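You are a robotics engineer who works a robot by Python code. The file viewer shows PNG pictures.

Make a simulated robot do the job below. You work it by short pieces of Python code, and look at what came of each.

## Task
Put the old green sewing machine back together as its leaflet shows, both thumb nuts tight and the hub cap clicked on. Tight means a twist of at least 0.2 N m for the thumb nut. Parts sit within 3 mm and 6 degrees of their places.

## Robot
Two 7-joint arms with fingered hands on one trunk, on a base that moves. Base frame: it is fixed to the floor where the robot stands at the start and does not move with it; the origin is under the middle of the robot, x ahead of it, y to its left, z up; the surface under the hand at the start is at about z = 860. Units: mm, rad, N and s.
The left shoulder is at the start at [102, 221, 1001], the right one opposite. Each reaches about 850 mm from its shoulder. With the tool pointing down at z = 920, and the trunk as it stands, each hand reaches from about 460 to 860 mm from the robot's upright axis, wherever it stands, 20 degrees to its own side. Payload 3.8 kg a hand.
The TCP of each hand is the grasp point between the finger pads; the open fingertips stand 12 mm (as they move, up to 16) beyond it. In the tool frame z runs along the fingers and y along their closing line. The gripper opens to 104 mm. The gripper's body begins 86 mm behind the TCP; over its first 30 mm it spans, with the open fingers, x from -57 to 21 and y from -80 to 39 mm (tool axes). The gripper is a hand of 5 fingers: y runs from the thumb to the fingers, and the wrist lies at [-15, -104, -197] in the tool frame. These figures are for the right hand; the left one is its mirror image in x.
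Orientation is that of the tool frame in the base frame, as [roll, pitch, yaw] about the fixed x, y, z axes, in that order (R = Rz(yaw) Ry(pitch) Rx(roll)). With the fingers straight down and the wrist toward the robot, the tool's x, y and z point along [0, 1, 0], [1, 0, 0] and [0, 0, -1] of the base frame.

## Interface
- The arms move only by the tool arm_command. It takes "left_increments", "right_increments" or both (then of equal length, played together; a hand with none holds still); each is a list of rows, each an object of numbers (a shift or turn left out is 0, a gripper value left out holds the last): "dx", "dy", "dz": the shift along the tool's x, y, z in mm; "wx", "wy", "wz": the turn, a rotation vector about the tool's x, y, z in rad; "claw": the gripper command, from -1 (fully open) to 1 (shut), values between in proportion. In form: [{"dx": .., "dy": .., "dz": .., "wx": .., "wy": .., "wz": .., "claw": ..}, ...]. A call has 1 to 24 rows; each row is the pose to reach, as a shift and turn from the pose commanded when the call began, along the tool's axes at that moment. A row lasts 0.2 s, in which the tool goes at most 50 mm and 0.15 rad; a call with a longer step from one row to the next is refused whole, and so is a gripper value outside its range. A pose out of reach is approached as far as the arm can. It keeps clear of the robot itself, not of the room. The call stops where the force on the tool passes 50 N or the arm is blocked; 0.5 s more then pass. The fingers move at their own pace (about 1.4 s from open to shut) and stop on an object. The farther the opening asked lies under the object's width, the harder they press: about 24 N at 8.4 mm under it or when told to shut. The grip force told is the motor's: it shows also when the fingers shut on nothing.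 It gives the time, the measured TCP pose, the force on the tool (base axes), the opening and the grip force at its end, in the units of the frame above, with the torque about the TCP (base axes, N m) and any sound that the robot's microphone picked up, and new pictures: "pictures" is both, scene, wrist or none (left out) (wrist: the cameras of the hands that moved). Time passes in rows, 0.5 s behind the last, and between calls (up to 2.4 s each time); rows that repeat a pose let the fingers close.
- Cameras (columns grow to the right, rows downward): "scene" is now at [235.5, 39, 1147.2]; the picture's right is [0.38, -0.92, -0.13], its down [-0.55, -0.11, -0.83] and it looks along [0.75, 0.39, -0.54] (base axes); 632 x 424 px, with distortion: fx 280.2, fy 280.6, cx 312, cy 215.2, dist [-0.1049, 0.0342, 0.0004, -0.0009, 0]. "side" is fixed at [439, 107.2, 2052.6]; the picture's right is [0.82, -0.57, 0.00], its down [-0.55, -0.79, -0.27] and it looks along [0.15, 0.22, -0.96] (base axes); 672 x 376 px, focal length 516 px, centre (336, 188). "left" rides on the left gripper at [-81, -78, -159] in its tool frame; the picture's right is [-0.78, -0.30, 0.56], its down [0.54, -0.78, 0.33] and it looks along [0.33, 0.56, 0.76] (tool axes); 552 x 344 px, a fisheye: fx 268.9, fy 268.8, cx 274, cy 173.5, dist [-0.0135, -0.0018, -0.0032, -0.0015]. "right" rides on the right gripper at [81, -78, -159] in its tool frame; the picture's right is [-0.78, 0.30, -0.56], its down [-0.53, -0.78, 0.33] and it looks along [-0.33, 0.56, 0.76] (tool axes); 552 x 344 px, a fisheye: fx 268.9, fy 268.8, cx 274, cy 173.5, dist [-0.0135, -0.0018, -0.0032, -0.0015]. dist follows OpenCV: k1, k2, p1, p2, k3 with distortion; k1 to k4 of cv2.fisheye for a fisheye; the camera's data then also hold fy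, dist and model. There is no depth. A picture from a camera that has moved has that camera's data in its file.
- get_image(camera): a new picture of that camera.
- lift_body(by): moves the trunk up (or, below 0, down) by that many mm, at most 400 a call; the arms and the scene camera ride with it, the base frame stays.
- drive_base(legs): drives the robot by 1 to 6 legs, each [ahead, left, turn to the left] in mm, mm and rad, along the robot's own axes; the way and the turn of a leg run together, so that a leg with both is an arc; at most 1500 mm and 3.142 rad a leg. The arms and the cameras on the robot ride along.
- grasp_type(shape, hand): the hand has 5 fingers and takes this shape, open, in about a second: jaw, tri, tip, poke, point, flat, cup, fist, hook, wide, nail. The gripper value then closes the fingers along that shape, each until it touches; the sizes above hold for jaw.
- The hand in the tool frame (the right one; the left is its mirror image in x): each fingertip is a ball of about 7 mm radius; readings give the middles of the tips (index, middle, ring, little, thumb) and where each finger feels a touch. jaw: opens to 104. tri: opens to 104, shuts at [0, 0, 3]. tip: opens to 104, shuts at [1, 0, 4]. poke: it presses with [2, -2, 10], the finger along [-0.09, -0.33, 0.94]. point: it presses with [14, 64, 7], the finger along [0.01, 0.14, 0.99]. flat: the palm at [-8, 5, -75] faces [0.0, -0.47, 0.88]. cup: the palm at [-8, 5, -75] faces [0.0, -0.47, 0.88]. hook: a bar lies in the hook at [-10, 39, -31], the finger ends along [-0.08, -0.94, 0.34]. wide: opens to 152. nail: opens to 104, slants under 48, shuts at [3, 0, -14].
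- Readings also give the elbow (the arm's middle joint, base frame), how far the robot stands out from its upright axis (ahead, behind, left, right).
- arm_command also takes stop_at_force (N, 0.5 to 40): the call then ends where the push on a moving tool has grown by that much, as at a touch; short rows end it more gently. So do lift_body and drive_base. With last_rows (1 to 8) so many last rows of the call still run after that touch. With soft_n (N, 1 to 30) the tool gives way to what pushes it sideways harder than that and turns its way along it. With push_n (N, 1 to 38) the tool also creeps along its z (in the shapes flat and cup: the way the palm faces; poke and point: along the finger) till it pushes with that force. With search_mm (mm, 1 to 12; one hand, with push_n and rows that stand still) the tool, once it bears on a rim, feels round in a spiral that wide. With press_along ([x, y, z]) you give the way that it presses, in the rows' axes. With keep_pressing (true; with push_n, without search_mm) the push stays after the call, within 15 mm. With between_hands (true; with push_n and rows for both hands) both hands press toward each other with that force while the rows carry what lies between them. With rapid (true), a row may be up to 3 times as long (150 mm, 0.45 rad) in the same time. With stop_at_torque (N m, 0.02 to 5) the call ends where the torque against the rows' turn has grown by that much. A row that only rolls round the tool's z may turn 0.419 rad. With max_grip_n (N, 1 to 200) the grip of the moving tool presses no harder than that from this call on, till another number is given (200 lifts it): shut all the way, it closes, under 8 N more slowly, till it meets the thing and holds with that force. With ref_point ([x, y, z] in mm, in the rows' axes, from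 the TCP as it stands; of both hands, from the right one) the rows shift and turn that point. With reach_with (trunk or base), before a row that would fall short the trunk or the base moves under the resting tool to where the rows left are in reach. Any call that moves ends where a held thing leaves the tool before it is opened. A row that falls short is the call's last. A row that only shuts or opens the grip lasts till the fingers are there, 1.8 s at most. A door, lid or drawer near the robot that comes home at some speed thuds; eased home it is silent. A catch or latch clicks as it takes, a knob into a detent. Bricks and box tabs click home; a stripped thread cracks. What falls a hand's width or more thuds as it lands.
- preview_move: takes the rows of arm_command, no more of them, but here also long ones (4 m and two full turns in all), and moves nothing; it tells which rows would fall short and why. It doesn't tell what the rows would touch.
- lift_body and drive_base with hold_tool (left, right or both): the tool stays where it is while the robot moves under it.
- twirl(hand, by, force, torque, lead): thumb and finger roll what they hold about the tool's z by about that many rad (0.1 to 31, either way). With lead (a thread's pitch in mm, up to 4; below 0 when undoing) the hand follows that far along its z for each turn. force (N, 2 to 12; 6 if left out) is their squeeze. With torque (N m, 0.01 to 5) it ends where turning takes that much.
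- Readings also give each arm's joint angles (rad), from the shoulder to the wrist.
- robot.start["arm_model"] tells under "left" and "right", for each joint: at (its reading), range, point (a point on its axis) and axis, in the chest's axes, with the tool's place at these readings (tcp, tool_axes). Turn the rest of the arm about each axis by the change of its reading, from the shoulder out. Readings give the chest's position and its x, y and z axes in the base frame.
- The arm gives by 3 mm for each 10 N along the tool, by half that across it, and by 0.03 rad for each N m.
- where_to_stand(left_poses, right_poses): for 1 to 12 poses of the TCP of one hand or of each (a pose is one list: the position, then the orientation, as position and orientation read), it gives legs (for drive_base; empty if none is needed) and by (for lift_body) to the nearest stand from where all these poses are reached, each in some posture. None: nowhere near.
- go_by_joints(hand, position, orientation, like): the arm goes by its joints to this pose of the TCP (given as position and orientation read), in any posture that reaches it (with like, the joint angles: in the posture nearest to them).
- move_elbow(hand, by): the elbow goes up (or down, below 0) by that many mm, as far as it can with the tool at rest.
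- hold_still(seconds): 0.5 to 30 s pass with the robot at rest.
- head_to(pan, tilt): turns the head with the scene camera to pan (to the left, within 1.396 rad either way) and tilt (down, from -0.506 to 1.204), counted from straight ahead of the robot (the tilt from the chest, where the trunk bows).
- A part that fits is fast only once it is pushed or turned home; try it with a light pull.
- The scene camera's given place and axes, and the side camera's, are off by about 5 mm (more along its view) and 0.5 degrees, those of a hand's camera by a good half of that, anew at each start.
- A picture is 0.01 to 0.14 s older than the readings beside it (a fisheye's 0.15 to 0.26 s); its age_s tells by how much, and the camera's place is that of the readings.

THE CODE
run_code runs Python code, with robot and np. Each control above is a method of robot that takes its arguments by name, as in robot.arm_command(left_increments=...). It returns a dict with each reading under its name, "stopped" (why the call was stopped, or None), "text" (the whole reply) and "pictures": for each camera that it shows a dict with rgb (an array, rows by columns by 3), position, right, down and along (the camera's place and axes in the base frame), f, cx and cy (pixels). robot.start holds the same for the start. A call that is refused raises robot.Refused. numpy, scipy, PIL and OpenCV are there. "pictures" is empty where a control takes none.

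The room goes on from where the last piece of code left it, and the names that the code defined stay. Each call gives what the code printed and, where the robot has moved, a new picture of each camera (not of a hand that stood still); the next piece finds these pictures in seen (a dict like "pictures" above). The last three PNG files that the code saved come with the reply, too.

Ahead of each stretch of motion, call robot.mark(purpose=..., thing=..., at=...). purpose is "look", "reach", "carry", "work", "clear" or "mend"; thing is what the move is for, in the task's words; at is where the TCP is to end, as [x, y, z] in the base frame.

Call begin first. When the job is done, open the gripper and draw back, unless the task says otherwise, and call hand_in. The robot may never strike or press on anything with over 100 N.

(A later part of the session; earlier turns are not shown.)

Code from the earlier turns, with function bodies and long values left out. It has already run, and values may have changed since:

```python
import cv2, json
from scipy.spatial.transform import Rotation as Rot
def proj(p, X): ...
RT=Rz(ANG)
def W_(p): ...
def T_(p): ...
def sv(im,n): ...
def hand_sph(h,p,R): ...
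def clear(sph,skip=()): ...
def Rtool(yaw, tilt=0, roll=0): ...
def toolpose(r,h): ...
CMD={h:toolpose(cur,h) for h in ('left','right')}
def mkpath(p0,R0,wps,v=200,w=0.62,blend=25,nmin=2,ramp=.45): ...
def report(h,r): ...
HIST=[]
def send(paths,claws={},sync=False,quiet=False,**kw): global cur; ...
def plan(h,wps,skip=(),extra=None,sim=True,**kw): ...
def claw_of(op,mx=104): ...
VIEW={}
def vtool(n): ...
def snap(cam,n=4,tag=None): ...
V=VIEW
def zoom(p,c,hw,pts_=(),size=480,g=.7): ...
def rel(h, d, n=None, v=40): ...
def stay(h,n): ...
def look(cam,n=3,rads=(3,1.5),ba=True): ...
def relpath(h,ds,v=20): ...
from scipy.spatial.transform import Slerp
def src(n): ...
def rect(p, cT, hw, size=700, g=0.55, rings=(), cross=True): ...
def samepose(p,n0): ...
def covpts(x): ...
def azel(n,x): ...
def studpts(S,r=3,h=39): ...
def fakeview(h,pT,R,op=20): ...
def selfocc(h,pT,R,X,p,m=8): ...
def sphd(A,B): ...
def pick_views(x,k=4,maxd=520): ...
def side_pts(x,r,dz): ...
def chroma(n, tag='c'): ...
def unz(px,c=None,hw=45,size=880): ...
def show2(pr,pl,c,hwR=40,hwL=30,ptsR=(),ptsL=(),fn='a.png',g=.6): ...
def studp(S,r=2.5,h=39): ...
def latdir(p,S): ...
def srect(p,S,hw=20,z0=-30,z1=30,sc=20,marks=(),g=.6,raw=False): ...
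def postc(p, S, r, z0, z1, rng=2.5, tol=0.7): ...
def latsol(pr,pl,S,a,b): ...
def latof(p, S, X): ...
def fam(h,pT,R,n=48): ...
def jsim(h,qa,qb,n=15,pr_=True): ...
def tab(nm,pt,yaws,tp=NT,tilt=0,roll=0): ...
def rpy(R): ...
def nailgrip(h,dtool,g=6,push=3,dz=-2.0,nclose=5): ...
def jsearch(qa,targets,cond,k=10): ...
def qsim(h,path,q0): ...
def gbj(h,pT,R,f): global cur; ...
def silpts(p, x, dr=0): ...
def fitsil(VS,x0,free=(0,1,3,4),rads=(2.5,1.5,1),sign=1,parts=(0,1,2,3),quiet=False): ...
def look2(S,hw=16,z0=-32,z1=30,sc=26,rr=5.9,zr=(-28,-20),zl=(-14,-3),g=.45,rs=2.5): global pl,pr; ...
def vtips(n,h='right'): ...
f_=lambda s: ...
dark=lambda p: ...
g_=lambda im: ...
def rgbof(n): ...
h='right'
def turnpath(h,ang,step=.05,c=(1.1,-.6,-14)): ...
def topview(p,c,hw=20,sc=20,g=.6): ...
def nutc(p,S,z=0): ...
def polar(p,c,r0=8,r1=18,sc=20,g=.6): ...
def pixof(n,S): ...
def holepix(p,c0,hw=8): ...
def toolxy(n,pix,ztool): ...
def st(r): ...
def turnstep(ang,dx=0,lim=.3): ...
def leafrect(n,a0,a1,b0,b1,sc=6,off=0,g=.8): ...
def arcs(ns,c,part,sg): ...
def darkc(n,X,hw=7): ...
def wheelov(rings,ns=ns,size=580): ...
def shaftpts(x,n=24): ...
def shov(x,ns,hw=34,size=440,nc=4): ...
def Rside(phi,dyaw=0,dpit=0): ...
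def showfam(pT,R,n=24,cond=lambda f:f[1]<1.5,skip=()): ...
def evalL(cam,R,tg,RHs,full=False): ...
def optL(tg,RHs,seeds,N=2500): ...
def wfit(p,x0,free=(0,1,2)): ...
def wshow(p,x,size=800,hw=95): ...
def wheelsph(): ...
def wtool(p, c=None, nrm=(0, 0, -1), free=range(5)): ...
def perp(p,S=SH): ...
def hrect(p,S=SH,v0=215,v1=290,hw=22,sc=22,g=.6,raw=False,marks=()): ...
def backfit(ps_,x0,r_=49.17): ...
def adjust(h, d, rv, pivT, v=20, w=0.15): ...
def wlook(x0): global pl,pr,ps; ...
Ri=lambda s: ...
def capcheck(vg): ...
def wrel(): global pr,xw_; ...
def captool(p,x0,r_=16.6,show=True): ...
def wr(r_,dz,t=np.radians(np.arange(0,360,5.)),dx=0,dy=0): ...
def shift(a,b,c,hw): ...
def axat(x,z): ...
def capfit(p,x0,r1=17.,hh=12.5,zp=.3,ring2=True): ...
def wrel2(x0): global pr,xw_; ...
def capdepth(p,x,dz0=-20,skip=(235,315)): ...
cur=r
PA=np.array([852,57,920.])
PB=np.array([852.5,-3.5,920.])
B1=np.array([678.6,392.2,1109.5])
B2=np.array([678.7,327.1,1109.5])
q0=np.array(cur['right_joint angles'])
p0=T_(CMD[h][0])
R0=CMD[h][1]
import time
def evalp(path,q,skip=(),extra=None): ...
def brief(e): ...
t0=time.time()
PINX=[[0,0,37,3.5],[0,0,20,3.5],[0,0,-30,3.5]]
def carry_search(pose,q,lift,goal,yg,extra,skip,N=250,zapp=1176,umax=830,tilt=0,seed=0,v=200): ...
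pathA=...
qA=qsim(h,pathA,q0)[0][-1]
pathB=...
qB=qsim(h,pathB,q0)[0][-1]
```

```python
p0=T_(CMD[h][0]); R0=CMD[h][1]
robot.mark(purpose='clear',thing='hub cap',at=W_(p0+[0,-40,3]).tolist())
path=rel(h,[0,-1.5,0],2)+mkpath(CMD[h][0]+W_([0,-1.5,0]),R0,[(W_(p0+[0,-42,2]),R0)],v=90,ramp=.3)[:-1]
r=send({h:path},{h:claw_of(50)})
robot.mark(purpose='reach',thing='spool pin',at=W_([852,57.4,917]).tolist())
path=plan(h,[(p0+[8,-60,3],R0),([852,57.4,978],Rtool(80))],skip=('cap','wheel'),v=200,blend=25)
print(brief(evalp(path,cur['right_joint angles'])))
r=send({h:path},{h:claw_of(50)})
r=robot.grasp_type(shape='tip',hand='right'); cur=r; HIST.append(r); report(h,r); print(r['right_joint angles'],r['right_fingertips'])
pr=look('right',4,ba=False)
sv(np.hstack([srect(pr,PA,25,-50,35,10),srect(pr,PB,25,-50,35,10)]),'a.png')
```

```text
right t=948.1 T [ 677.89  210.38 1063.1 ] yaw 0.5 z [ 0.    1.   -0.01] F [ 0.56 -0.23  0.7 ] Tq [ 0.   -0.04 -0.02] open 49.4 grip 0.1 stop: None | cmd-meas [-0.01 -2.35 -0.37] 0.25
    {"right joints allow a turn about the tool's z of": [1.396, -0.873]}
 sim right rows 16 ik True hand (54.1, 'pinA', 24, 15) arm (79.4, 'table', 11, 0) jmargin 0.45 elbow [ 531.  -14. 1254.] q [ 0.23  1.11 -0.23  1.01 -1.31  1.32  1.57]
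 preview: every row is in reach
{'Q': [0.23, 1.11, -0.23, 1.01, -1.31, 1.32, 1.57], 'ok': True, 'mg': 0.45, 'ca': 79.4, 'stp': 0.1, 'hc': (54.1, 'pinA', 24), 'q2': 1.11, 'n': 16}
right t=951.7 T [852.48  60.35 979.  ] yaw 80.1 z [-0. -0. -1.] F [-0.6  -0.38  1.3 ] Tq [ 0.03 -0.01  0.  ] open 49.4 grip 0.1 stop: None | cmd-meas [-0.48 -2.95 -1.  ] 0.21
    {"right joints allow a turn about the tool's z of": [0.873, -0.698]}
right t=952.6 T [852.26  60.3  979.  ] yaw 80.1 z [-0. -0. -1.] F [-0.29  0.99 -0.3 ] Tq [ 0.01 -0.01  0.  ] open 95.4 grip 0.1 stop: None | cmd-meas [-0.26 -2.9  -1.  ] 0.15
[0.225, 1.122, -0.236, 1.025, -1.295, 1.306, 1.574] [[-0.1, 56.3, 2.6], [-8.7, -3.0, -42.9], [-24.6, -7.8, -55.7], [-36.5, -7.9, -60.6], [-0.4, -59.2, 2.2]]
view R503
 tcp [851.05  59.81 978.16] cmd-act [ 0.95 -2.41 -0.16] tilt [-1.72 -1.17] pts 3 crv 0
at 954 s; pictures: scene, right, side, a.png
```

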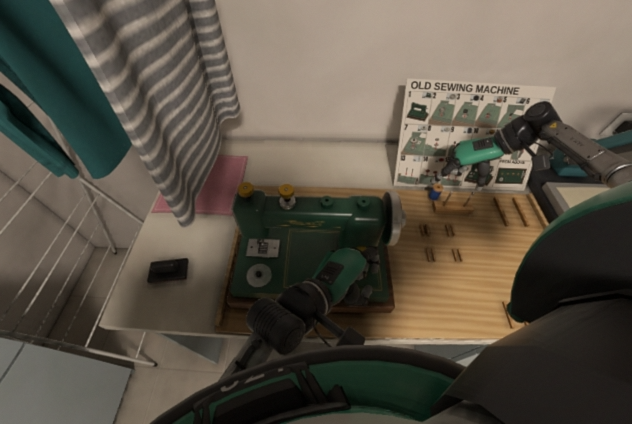

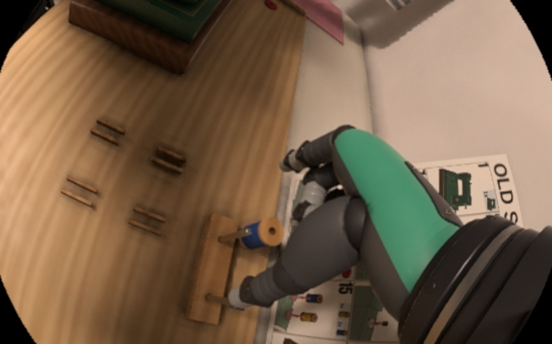

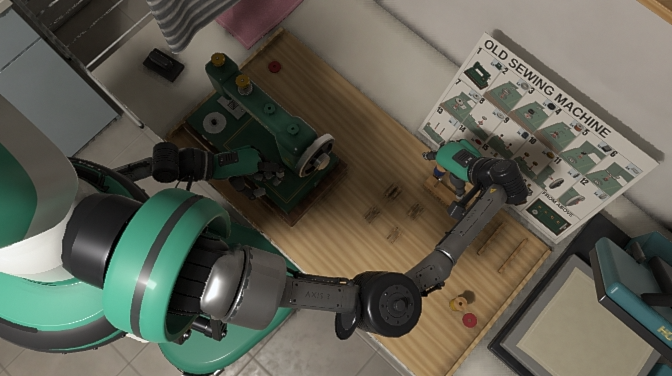

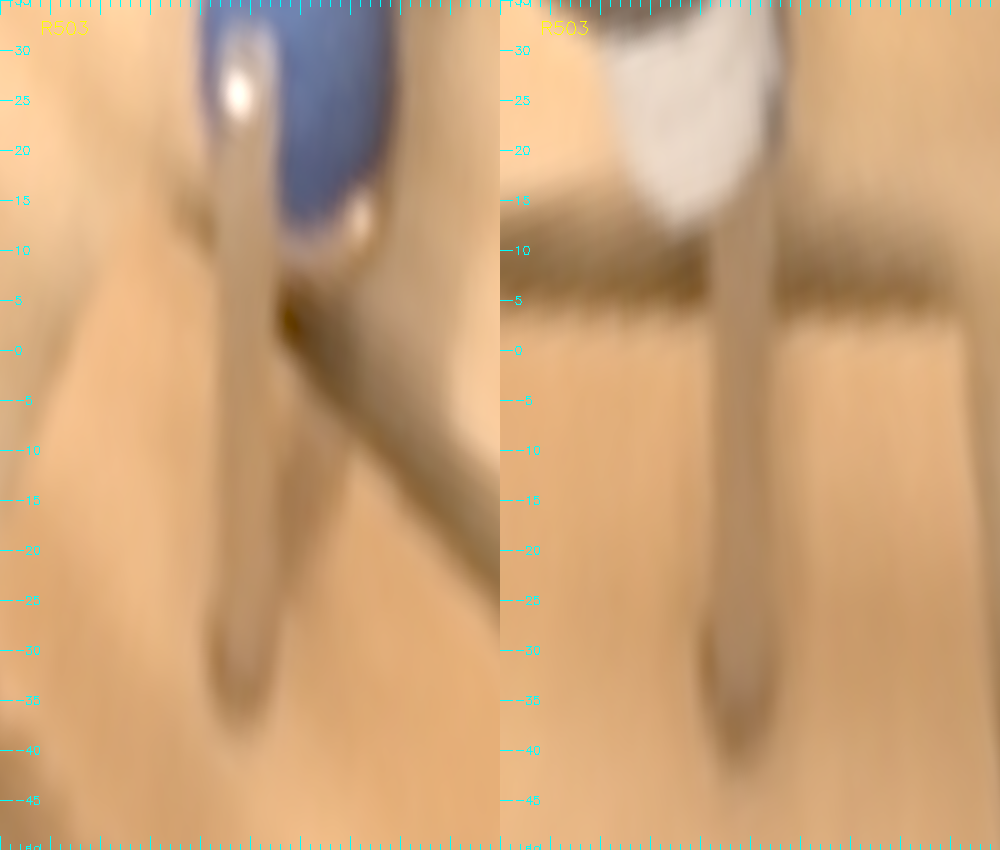

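```python
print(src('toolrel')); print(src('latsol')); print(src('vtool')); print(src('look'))
for n in ('R208','R204','R503'): print(n,[postc(V[n],PA,2.9,a,b,tol=.4) for a,b in ((-22,-12),(-5,5),(10,20))],latdir(V[n],PA).round(2))
sv(np.vstack([np.hstack([rect(V[n],[P[0],P[1],891],10,400,.8,[4.]) for n in ('R208','R204','R503')]) for P in (PA,PB)]),'a.png')
```

```text
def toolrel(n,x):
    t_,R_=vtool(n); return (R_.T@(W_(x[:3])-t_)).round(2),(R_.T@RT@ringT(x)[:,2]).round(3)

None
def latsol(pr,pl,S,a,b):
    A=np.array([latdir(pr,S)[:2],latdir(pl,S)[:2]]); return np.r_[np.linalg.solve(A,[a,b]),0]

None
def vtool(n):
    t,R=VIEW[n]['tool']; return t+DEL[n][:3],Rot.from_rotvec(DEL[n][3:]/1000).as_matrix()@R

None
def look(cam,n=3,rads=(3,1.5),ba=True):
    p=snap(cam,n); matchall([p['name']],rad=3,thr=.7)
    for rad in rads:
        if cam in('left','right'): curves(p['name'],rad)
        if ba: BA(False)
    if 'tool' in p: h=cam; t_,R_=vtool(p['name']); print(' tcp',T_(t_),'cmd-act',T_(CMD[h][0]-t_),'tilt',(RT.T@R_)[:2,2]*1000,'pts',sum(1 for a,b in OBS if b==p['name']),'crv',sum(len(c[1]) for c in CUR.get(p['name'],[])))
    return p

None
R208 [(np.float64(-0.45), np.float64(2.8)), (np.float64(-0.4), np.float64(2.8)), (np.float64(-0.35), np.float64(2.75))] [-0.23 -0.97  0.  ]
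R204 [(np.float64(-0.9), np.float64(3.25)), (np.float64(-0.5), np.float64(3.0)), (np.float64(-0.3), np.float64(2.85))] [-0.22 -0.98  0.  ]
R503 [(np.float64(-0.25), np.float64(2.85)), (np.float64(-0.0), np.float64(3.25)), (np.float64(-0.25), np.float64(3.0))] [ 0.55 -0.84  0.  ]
at 954 s; pictures: a.png
```

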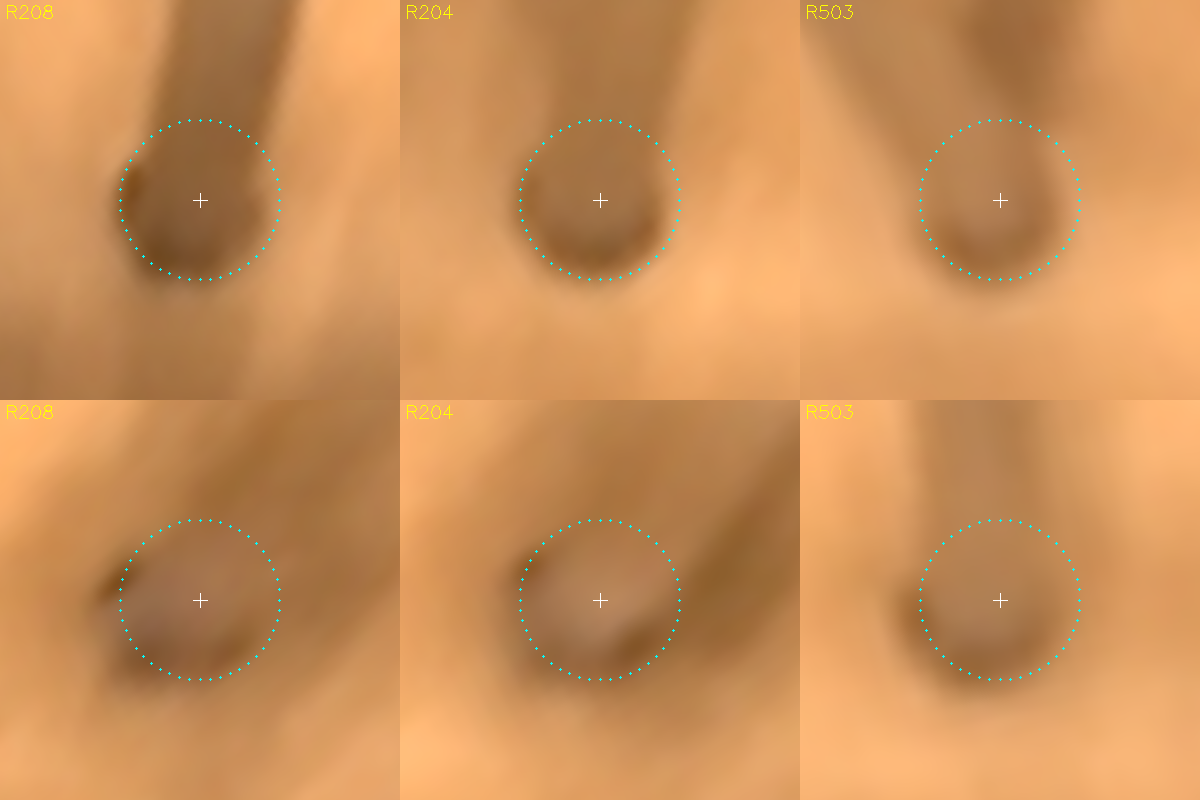

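```python
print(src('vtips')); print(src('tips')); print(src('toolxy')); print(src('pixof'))
PA=np.array([851.9,57.4,920.]); PB=np.array([852.1,-2.8,920.])
t_,R_=vtool(pr['name']); CMD[h]=toolpose(cur,h)
TP=np.array([0.0,-.5,3.5])
d=PA*[1,1,0]+[0,0,914]-T_(t_+R_@TP); print(d)
path=relpath(h,[[d[0],d[1],-20],d],v=45); print(len(path))
r=send({h:path},{h:claw_of(15)},stop_at_force=None) if False else send({h:path},{h:claw_of(15)})
print(r['right_fingertips'],r.get('right_touch'))
pr=look('right',8,ba=False); t_,R_=vtool(pr['name']); tp=np.array(r['right_fingertips'])
print('pin in tool',(R_.T@(W_([PA[0],PA[1],914])-t_)).round(2))
sv(np.hstack([zoom(pr,[262,222],48,[],size=880,g=.5),zoom(pr,[262,222],48,[t_+R_@tp[0],t_+R_@tp[4],np.array([W_([PA[0],PA[1],z]) for z in range(891,949,3)])],size=880,g=.5)]),'a.png')
```

```text
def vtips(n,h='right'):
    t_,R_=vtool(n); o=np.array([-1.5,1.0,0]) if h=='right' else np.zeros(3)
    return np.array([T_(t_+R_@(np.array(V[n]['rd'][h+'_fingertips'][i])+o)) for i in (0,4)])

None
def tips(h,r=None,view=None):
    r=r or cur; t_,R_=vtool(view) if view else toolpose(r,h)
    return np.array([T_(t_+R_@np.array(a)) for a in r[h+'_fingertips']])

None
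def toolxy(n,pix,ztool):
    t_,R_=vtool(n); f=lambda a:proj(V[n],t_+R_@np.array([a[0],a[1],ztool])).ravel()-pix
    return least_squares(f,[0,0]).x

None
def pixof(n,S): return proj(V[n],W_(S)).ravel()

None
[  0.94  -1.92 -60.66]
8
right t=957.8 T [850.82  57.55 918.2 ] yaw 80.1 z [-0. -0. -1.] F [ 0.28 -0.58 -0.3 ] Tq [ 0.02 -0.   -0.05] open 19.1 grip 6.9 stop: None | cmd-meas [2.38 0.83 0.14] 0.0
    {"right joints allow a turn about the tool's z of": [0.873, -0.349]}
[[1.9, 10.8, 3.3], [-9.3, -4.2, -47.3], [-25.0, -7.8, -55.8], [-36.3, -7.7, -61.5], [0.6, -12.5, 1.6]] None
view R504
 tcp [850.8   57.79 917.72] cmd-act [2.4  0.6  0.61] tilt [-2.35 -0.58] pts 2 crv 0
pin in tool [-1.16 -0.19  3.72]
at 958 s; pictures: scene, right, side, a.png
```

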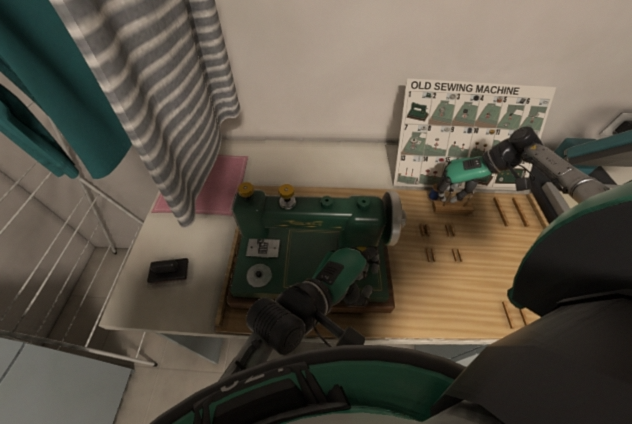

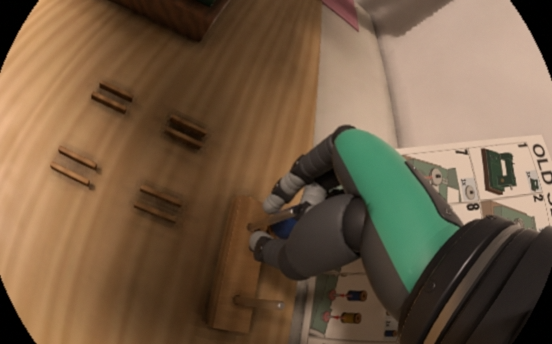

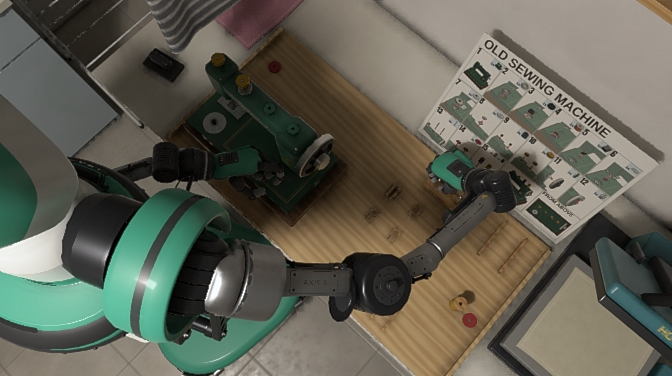

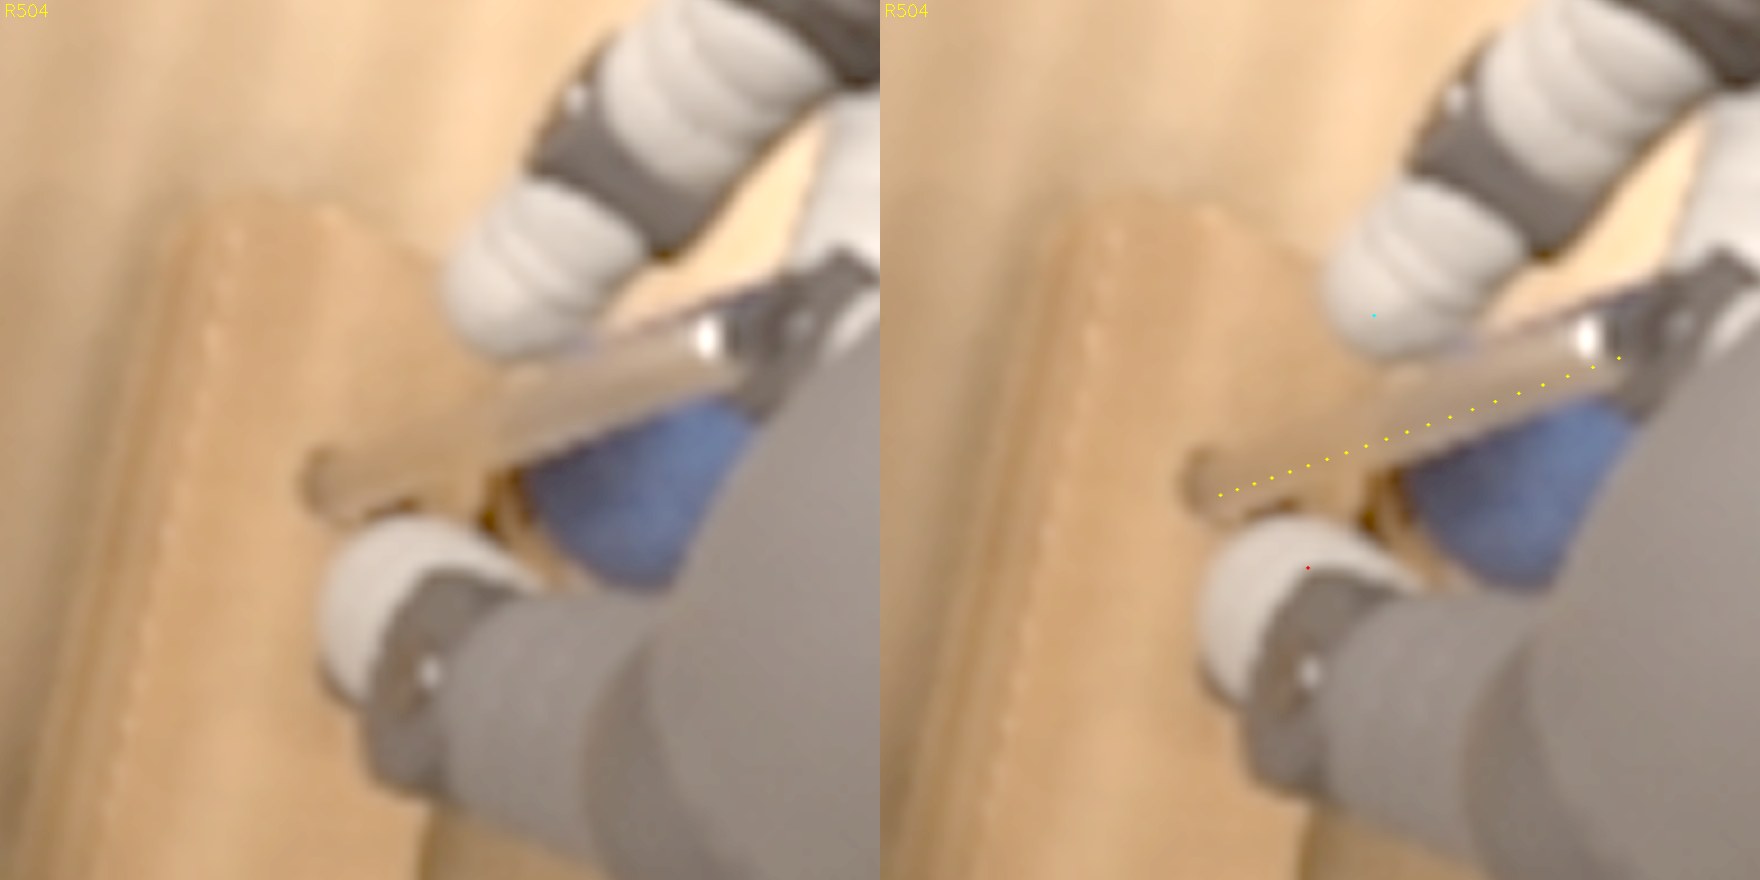

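```python
n=pr['name']; k=880/96; px=lambda a:np.array([262-48,222-48])+np.array(a)/k
print('hole',toolxy(n,px([336,487]),27.0),toolxy(n,px([336,487]),26.0))
print('index',toolxy(n,px([516,291]),3.5),'thumb',toolxy(n,px([412,608]),2.5))
print('top',toolxy(n,px([735,342]),-29.5))
# older tip-shape pictures with known grip
for m in VIEW:
    rd=V[m].get('rd')
    if m[0]=='R' and rd and rd['right_shape']=='tip': print(m,rd['right_opening'],rd['right_finger_force'],rd['right_fingertips'][0],rd['right_fingertips'][4],end=' ; ')
def trect(p,S,hw=14,z0=-40,z1=45,sc=11,g=.6,raw=False,marks=()):
    # side view in the tool frame round the axis through S (x,y); rows = tool z (down), columns across the line of sight
    t_,R_=vtool(p['name']); cpos=R_.T@(p['position']-t_); d=np.array([S[0],S[1]])-cpos[:2]; d/=np.linalg.norm(d); e=np.array([-d[1],d[0],0])
    s=np.arange(-hw,hw,1/sc); z=np.arange(z0,z1,1/sc); X=np.array([S[0],S[1],0])+s[None,:,None]*e+z[:,None,None]*np.array([0,0,1.]); uv=proj(p,t_+X@R_.T).astype(np.float32)
    im=cv2.remap(p['rgb'].astype(np.float32),uv[...,0],uv[...,1],cv2.INTER_CUBIC).clip(0,255)
    if raw: return s,z,im,e
    im=(255*(im/max(np.percentile(im,99.5),1)).clip(0,1)**g).astype(np.uint8).copy()
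    for kk in range(-hw,hw+1): x=int(round((kk+hw)*sc)); cv2.line(im,(x,0),(x,14 if kk%5==0 else 6),(0,255,255),1)
    for kk in range(int(z0),int(z1)+1):
        if kk%5==0: y=int(round((kk-z0)*sc)); cv2.line(im,(0,y),(12,y),(0,255,255),1); cv2.putText(im,str(kk),(14,y+4),0,.4,(0,255,255),1)
    for m in marks:
        x=int(round((m+hw)*sc))
        for y in range(0,im.shape[0],14): cv2.line(im,(x,y),(x,y+3),(255,0,0),1)
    cv2.putText(im,p['name'],(40,34),0,.6,(255,255,0),1); print('e',e.round(2)); return im
sv(trect(pr,[0,0],20,marks=(-3,3)),'a.png')
```

```text
hole [-0.69  0.4 ] [-0.26 -0.03]
index [ 0.63 14.  ] thumb [  0.23 -15.8 ]
top [-0.91  1.2 ]
R105 42.5 0.0 [-0.1, 28.0, 4.4] [-0.5, -29.6, 2.3] ; R106 42.5 0.0 [-0.1, 28.0, 4.4] [-0.5, -29.6, 2.3] ; R107 29.7 6.0 [0.4, 20.5, 4.6] [0.1, -22.7, 2.7] ; R108 29.3 6.3 [0.7, 20.2, 3.9] [0.1, -22.7, 2.7] ; R111 26.9 2.7 [1.5, 20.8, 3.2] [-0.7, -23.0, 2.9] ; R113 27.6 2.7 [1.5, 20.8, 3.2] [-0.7, -23.0, 2.9] ; R115 27.6 2.9 [1.5, 20.8, 3.2] [-0.7, -23.0, 2.9] ; R117 28.3 3.0 [-0.4, 20.9, 4.8] [0.8, -22.0, 3.3] ; R119 28.6 2.7 [-0.4, 20.9, 4.8] [-0.1, -22.4, 2.6] ; R121 29.0 3.1 [-0.4, 20.9, 4.8] [-0.1, -22.4, 2.6] ; R123 29.0 2.9 [-0.4, 20.9, 4.8] [-0.1, -22.4, 2.6] ; R125 43.2 0.0 [0.3, 28.6, 3.0] [0.0, -29.5, 3.6] ; R127 40.9 0.1 [0.0, 26.8, 4.1] [0.4, -27.8, 2.9] ; R130 36.9 0.1 [1.1, 23.7, 4.2] [-0.7, -25.0, 3.5] ; R131 27.3 0.0 [-0.1, 21.5, 3.3] [0.0, -22.3, 2.6] ; R132 28.7 0.1 [-0.1, 21.5, 3.3] [0.3, -22.4, 3.2] ; R133 16.4 5.9 [-0.5, 13.9, 4.2] [0.2, -16.9, 3.6] ; R134 16.4 6.2 [-0.5, 13.9, 4.2] [-0.7, -16.1, 1.5] ; R135 16.4 6.2 [-0.5, 13.9, 4.2] [-0.7, -16.1, 1.5] ; R137 17.0 6.0 [0.7, 14.0, 4.0] [0.7, -17.0, 2.4] ; R139 17.1 5.9 [0.7, 14.0, 4.0] [0.7, -17.0, 2.4] ; R141 17.1 6.4 [0.7, 14.0, 4.0] [0.9, -17.4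, 3.0] ; R143 17.1 5.4 [0.7, 14.0, 4.0] [1.0, -17.1, 1.9] ; R145 13.6 6.0 [-0.1, 14.5, 3.7] [-0.4, -16.0, 3.3] ; R147 13.5 6.4 [-0.1, 14.5, 3.7] [0.9, -16.1, 3.7] ; R149 16.0 2.9 [-0.1, 14.5, 3.7] [0.8, -17.0, 3.5] ; R151 15.7 2.7 [-0.1, 14.5, 3.7] [0.8, -17.0, 3.5] ; R153 15.7 2.7 [-0.1, 14.5, 3.7] [0.8, -17.0, 3.5] ; R155 15.7 3.1 [-0.1, 14.5, 3.7] [0.8, -17.0, 3.5] ; R157 15.7 3.3 [-0.1, 14.5, 3.7] [0.8, -17.0, 3.5] ; R159 15.7 2.7 [-0.1, 14.5, 3.7] [0.8, -17.0, 3.5] ; R161 23.3 0.0 [0.0, 19.1, 3.4] [0.5, -19.4, 2.4] ; R164 25.9 0.1 [0.1, 20.9, 3.9] [-1.1, -20.0, 2.1] ; R204 25.9 0.0 [0.1, 20.9, 3.9] [-1.1, -20.0, 2.1] ; R206 25.9 0.0 [0.1, 20.9, 3.9] [-1.1, -20.0, 2.1] ; R208 9.1 8.7 [1.1, 9.0, 3.7] [1.2, -11.9, 1.8] ; R209 10.1 4.4 [1.8, 10.4, 4.2] [0.0, -13.2, 3.6] ; R210 10.1 4.4 [1.8, 10.4, 4.2] [0.0, -13.2, 3.6] ; R211 0.0 5.3 [1.5, 5.5, 3.7] [0.3, -8.2, 4.2] ; R215 0.0 5.3 [1.5, 5.5, 3.7] [0.3, -8.2, 4.2] ; R218 0.0 5.3 [1.5, 5.5, 3.7] [0.3, -8.2, 4.2] ; R219 0.0 9.0 [2.3, 3.9, 4.5] [-2.3, -4.8, 2.2] ; R503 95.4 0.1 [-0.1, 56.3, 2.6] [-0.4, -59.2, 2.2] ; R504 19.1 6.9 [1.9, 10.8, 3.3] [0.6, -12.5, 1.6] ; e [-0.7  -0.71  0.  ]
at 958 s; pictures: a.png
```

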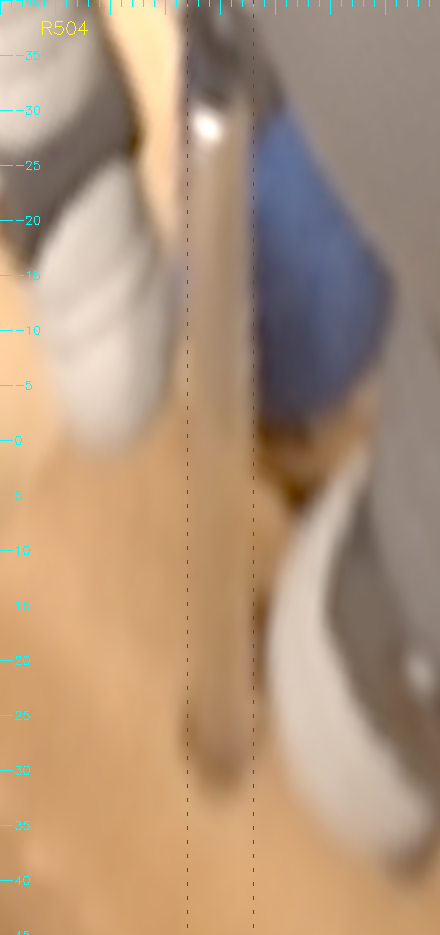

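```python
r=send({h:stay(h,1)},{h:1.0},max_grip_n=7); print(r['right_fingertips'],r.get('right_touch'))
pr=look('right',8,ba=False)
a=zoom(pr,[262,222],48,[],size=935,g=.5); b=trect(pr,[0,0],20,marks=(-3,3)); sv(np.hstack([a,b]),'a.png')
```

```text
right t=959.3 T [850.62  57.6  918.3 ] yaw 80.1 z [-0. -0. -1.] F [-0.2   0.46  0.3 ] Tq [ 0.03 -0.04 -0.02] open 0.1 grip 3.0 stop: None | cmd-meas [2.58 0.79 0.04] 0.0
    {'left_mean force': [0.11, 0.12, 0.08], 'right_mean force': [-0.01, 0.18, -0.13], 'right_touch': [[-1.7, 0.9, 5.1], None, None, None, [-1.3, -4.6, 2.2]], "right joints allow a turn about the tool's z of": [0.873, -0.349]}
[[1.3, 6.1, 4.0], [-8.7, -3.8, -51.4], [-25.3, -6.9, -59.7], [-36.1, -7.2, -65.8], [-0.2, -9.7, 2.8]] [[-1.7, 0.9, 5.1], None, None, None, [-1.3, -4.6, 2.2]]
view R505
 tcp [850.72  58.08 917.89] cmd-act [2.48 0.3  0.44] tilt [-2.15 -0.49] pts 2 crv 0
e [-0.7  -0.71  0.  ]
at 959 s; pictures: scene, right, side, a.png
```

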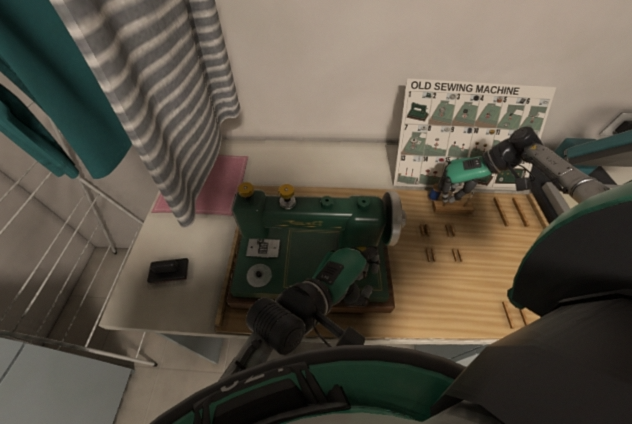

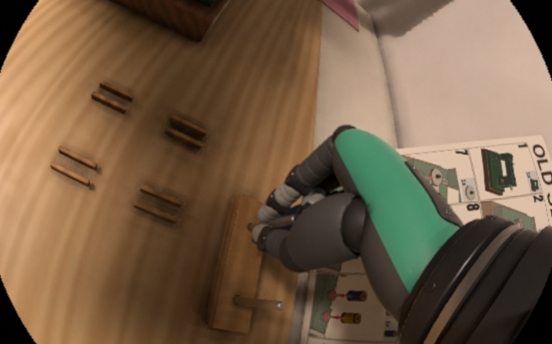

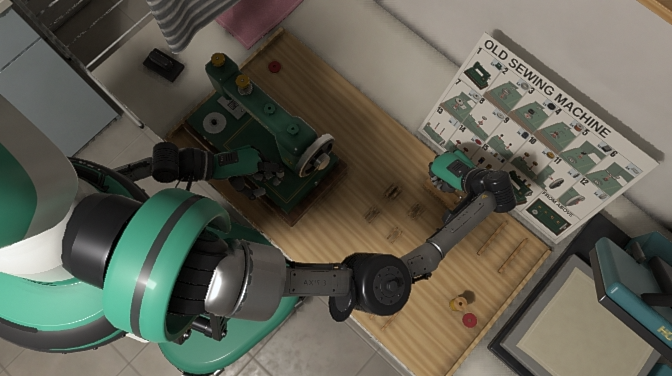

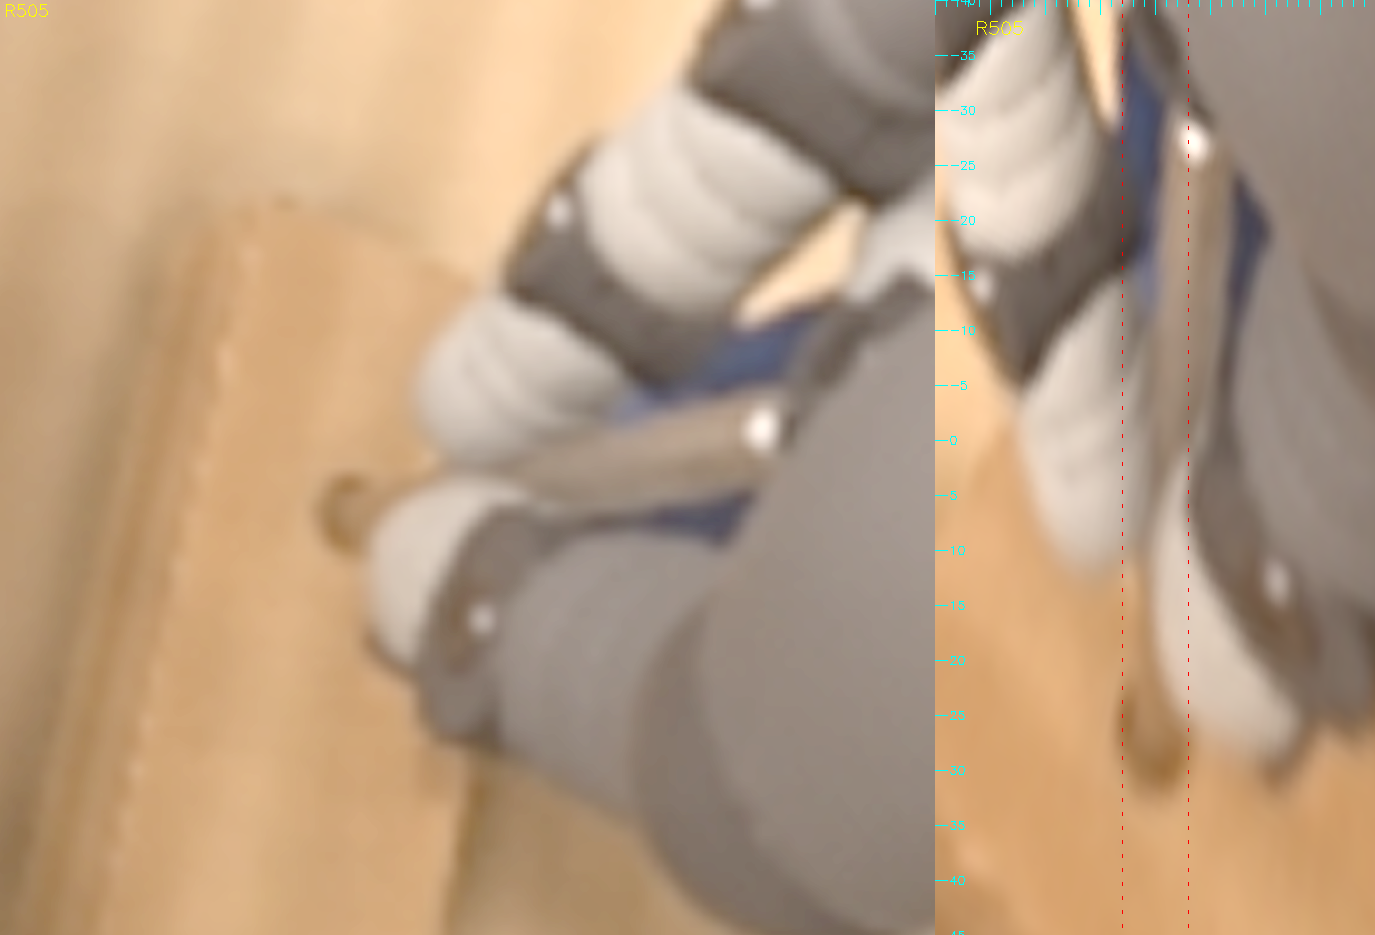

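```python
r=robot.hold_still(seconds=.5); cur=r; HIST.append(r); report(h,r); print(r['right_fingertips'],r.get('right_touch'))
pr=look('right',8,ba=False)
a=zoom(pr,[262,222],48,[],size=935,g=.5); b=trect(pr,[0,0],20,marks=(-3,3)); sv(np.hstack([a,b]),'a.png')
ps=snap('scene',8); pl=snap('left',8); samepose(pl,'L429'); pd=snap('side',8)
sv(np.hstack([srect(p_,PA,25,-50,50,8) for p_ in (ps,pl,pd)]),'b.png')
```

```text
right t=959.8 T [850.65  57.69 918.7 ] yaw 80.1 z [-0. -0. -1.] F [-0.3   0.48  0.4 ] Tq [0.02 0.02 0.  ] open 0.0 grip 3.7 stop: None | cmd-meas [ 2.56  0.69 -0.36] 0.0
    {'left_mean force': [0.05, -0.55, -0.14], 'right_mean force': [-0.5, 0.45, 0.7], 'right_touch': [[0.2, 1.9, 4.4], None, None, None, [-1.2, -5.7, 3.1]]}
[[1.7, 6.2, 4.8], [-9.0, -3.5, -54.8], [-24.6, -6.0, -61.7], [-36.2, -6.8, -68.3], [0.3, -11.5, 3.2]] [[0.2, 1.9, 4.4], None, None, None, [-1.2, -5.7, 3.1]]
view R506
 tcp [850.67  58.11 918.16] cmd-act [2.53 0.27 0.18] tilt [-2.15 -0.52] pts 2 crv 0
e [-0.7  -0.71  0.  ]
view S507
view L508
view D509
at 960 s; pictures: scene, side, a.png, b.png
```

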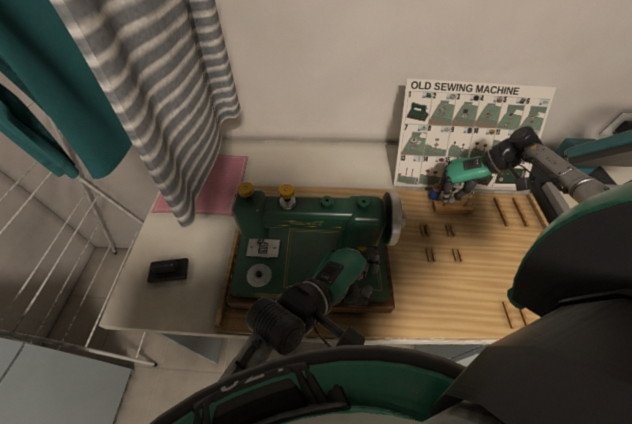

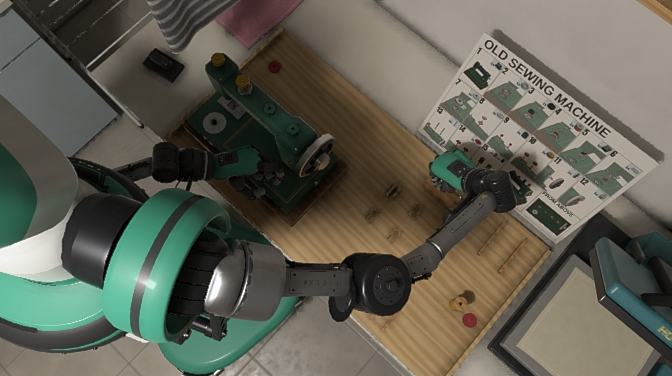

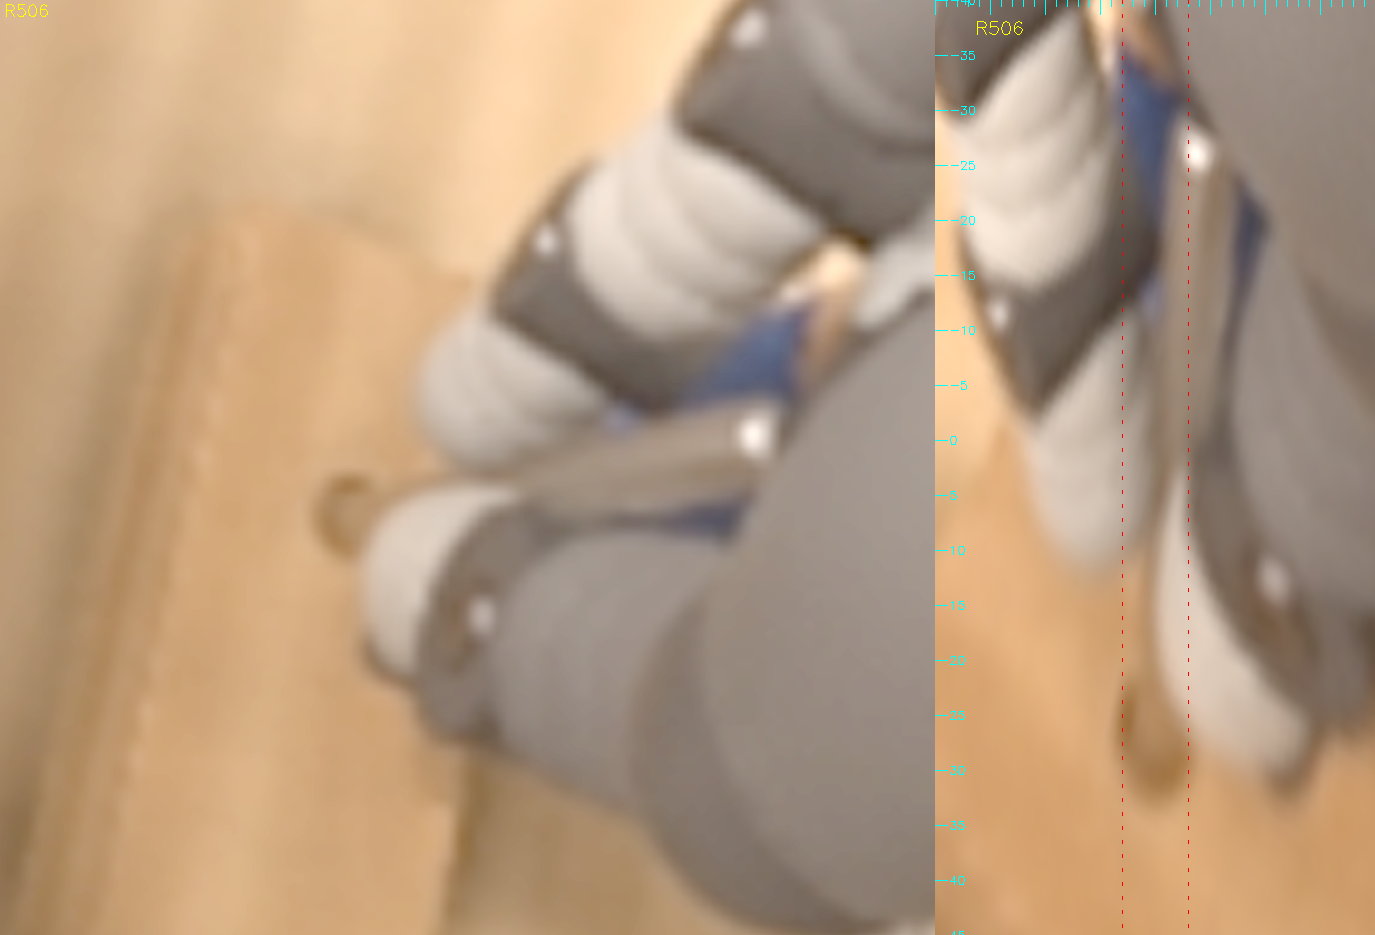

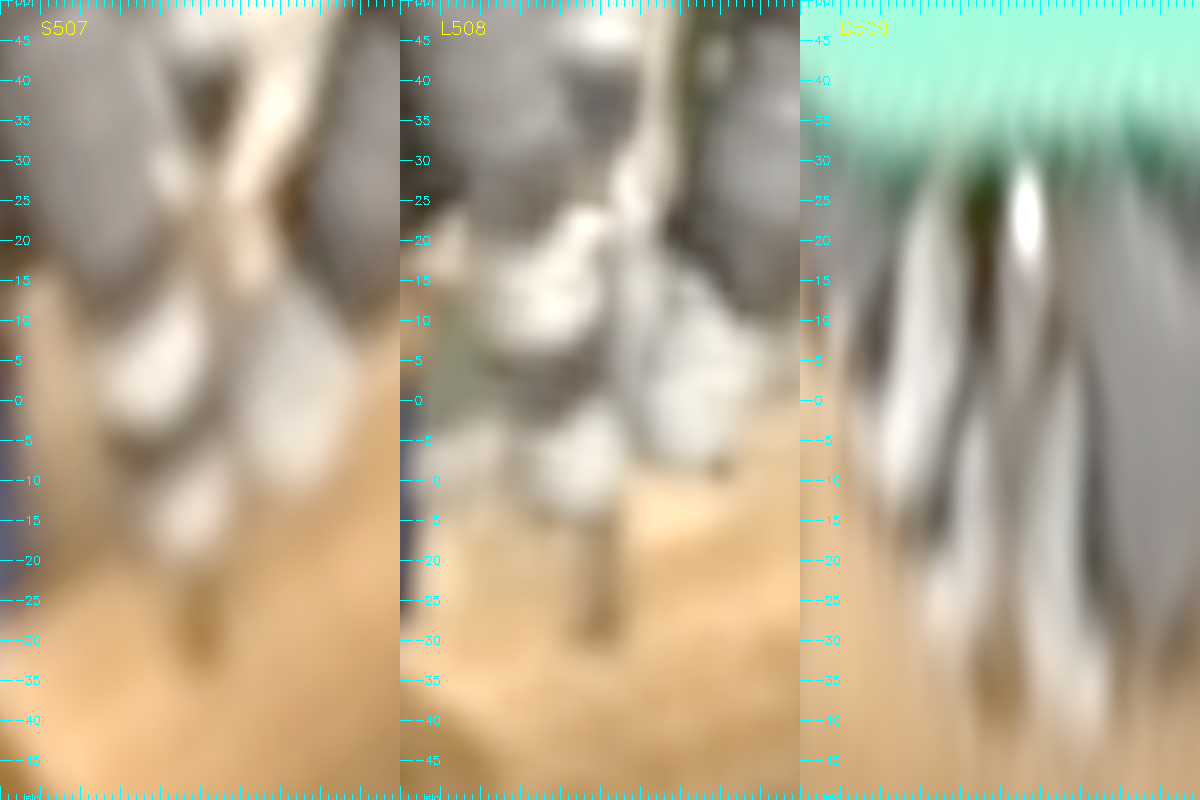

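```python
robot.mark(purpose='carry',thing='spool pin',at=W_(B1+[0,0,27]).tolist())
Rt=RT.T@CMD[h][1]; d=Rt@np.array([1.0,2.4,0]); print(d)
path=relpath(h,[d,d+[0,0,6]],v=12)
r=send({h:path},{}); print(r['right_fingertips'],r.get('right_touch'))
pr=look('right',8,ba=False)
a=zoom(pr,[262,222],48,[],size=935,g=.5); b=trect(pr,[0,0],20,marks=(-3,3)); sv(np.hstack([a,b]),'a.png')
```

```text
[-0.57  2.54  0.  ]
right t=961.0 T [850.29  59.72 923.4 ] yaw 80.1 z [-0. -0. -1.] F [-0.35  0.28 -0.6 ] Tq [-0.01 -0.01 -0.03] open 0.0 grip 3.3 stop: None | cmd-meas [2.34 1.2  0.94] 0.0
    {'right_touch': [[-0.4, 1.4, 5.6], None, None, None, [-1.3, -5.0, 3.2]], "right joints allow a turn about the tool's z of": [0.873, -0.349]}
[[1.7, 6.2, 4.8], [-9.0, -3.5, -54.8], [-24.9, -4.9, -61.0], [-36.2, -6.8, -68.3], [0.3, -11.5, 3.2]] [[-0.4, 1.4, 5.6], None, None, None, [-1.3, -5.0, 3.2]]
view R510
 tcp [850.9   59.41 922.7 ] cmd-act [1.73 1.51 1.64] tilt [-2.02 -1.37] pts 2 crv 0
e [-0.7  -0.71  0.  ]
at 961 s; pictures: scene, right, side, a.png
```

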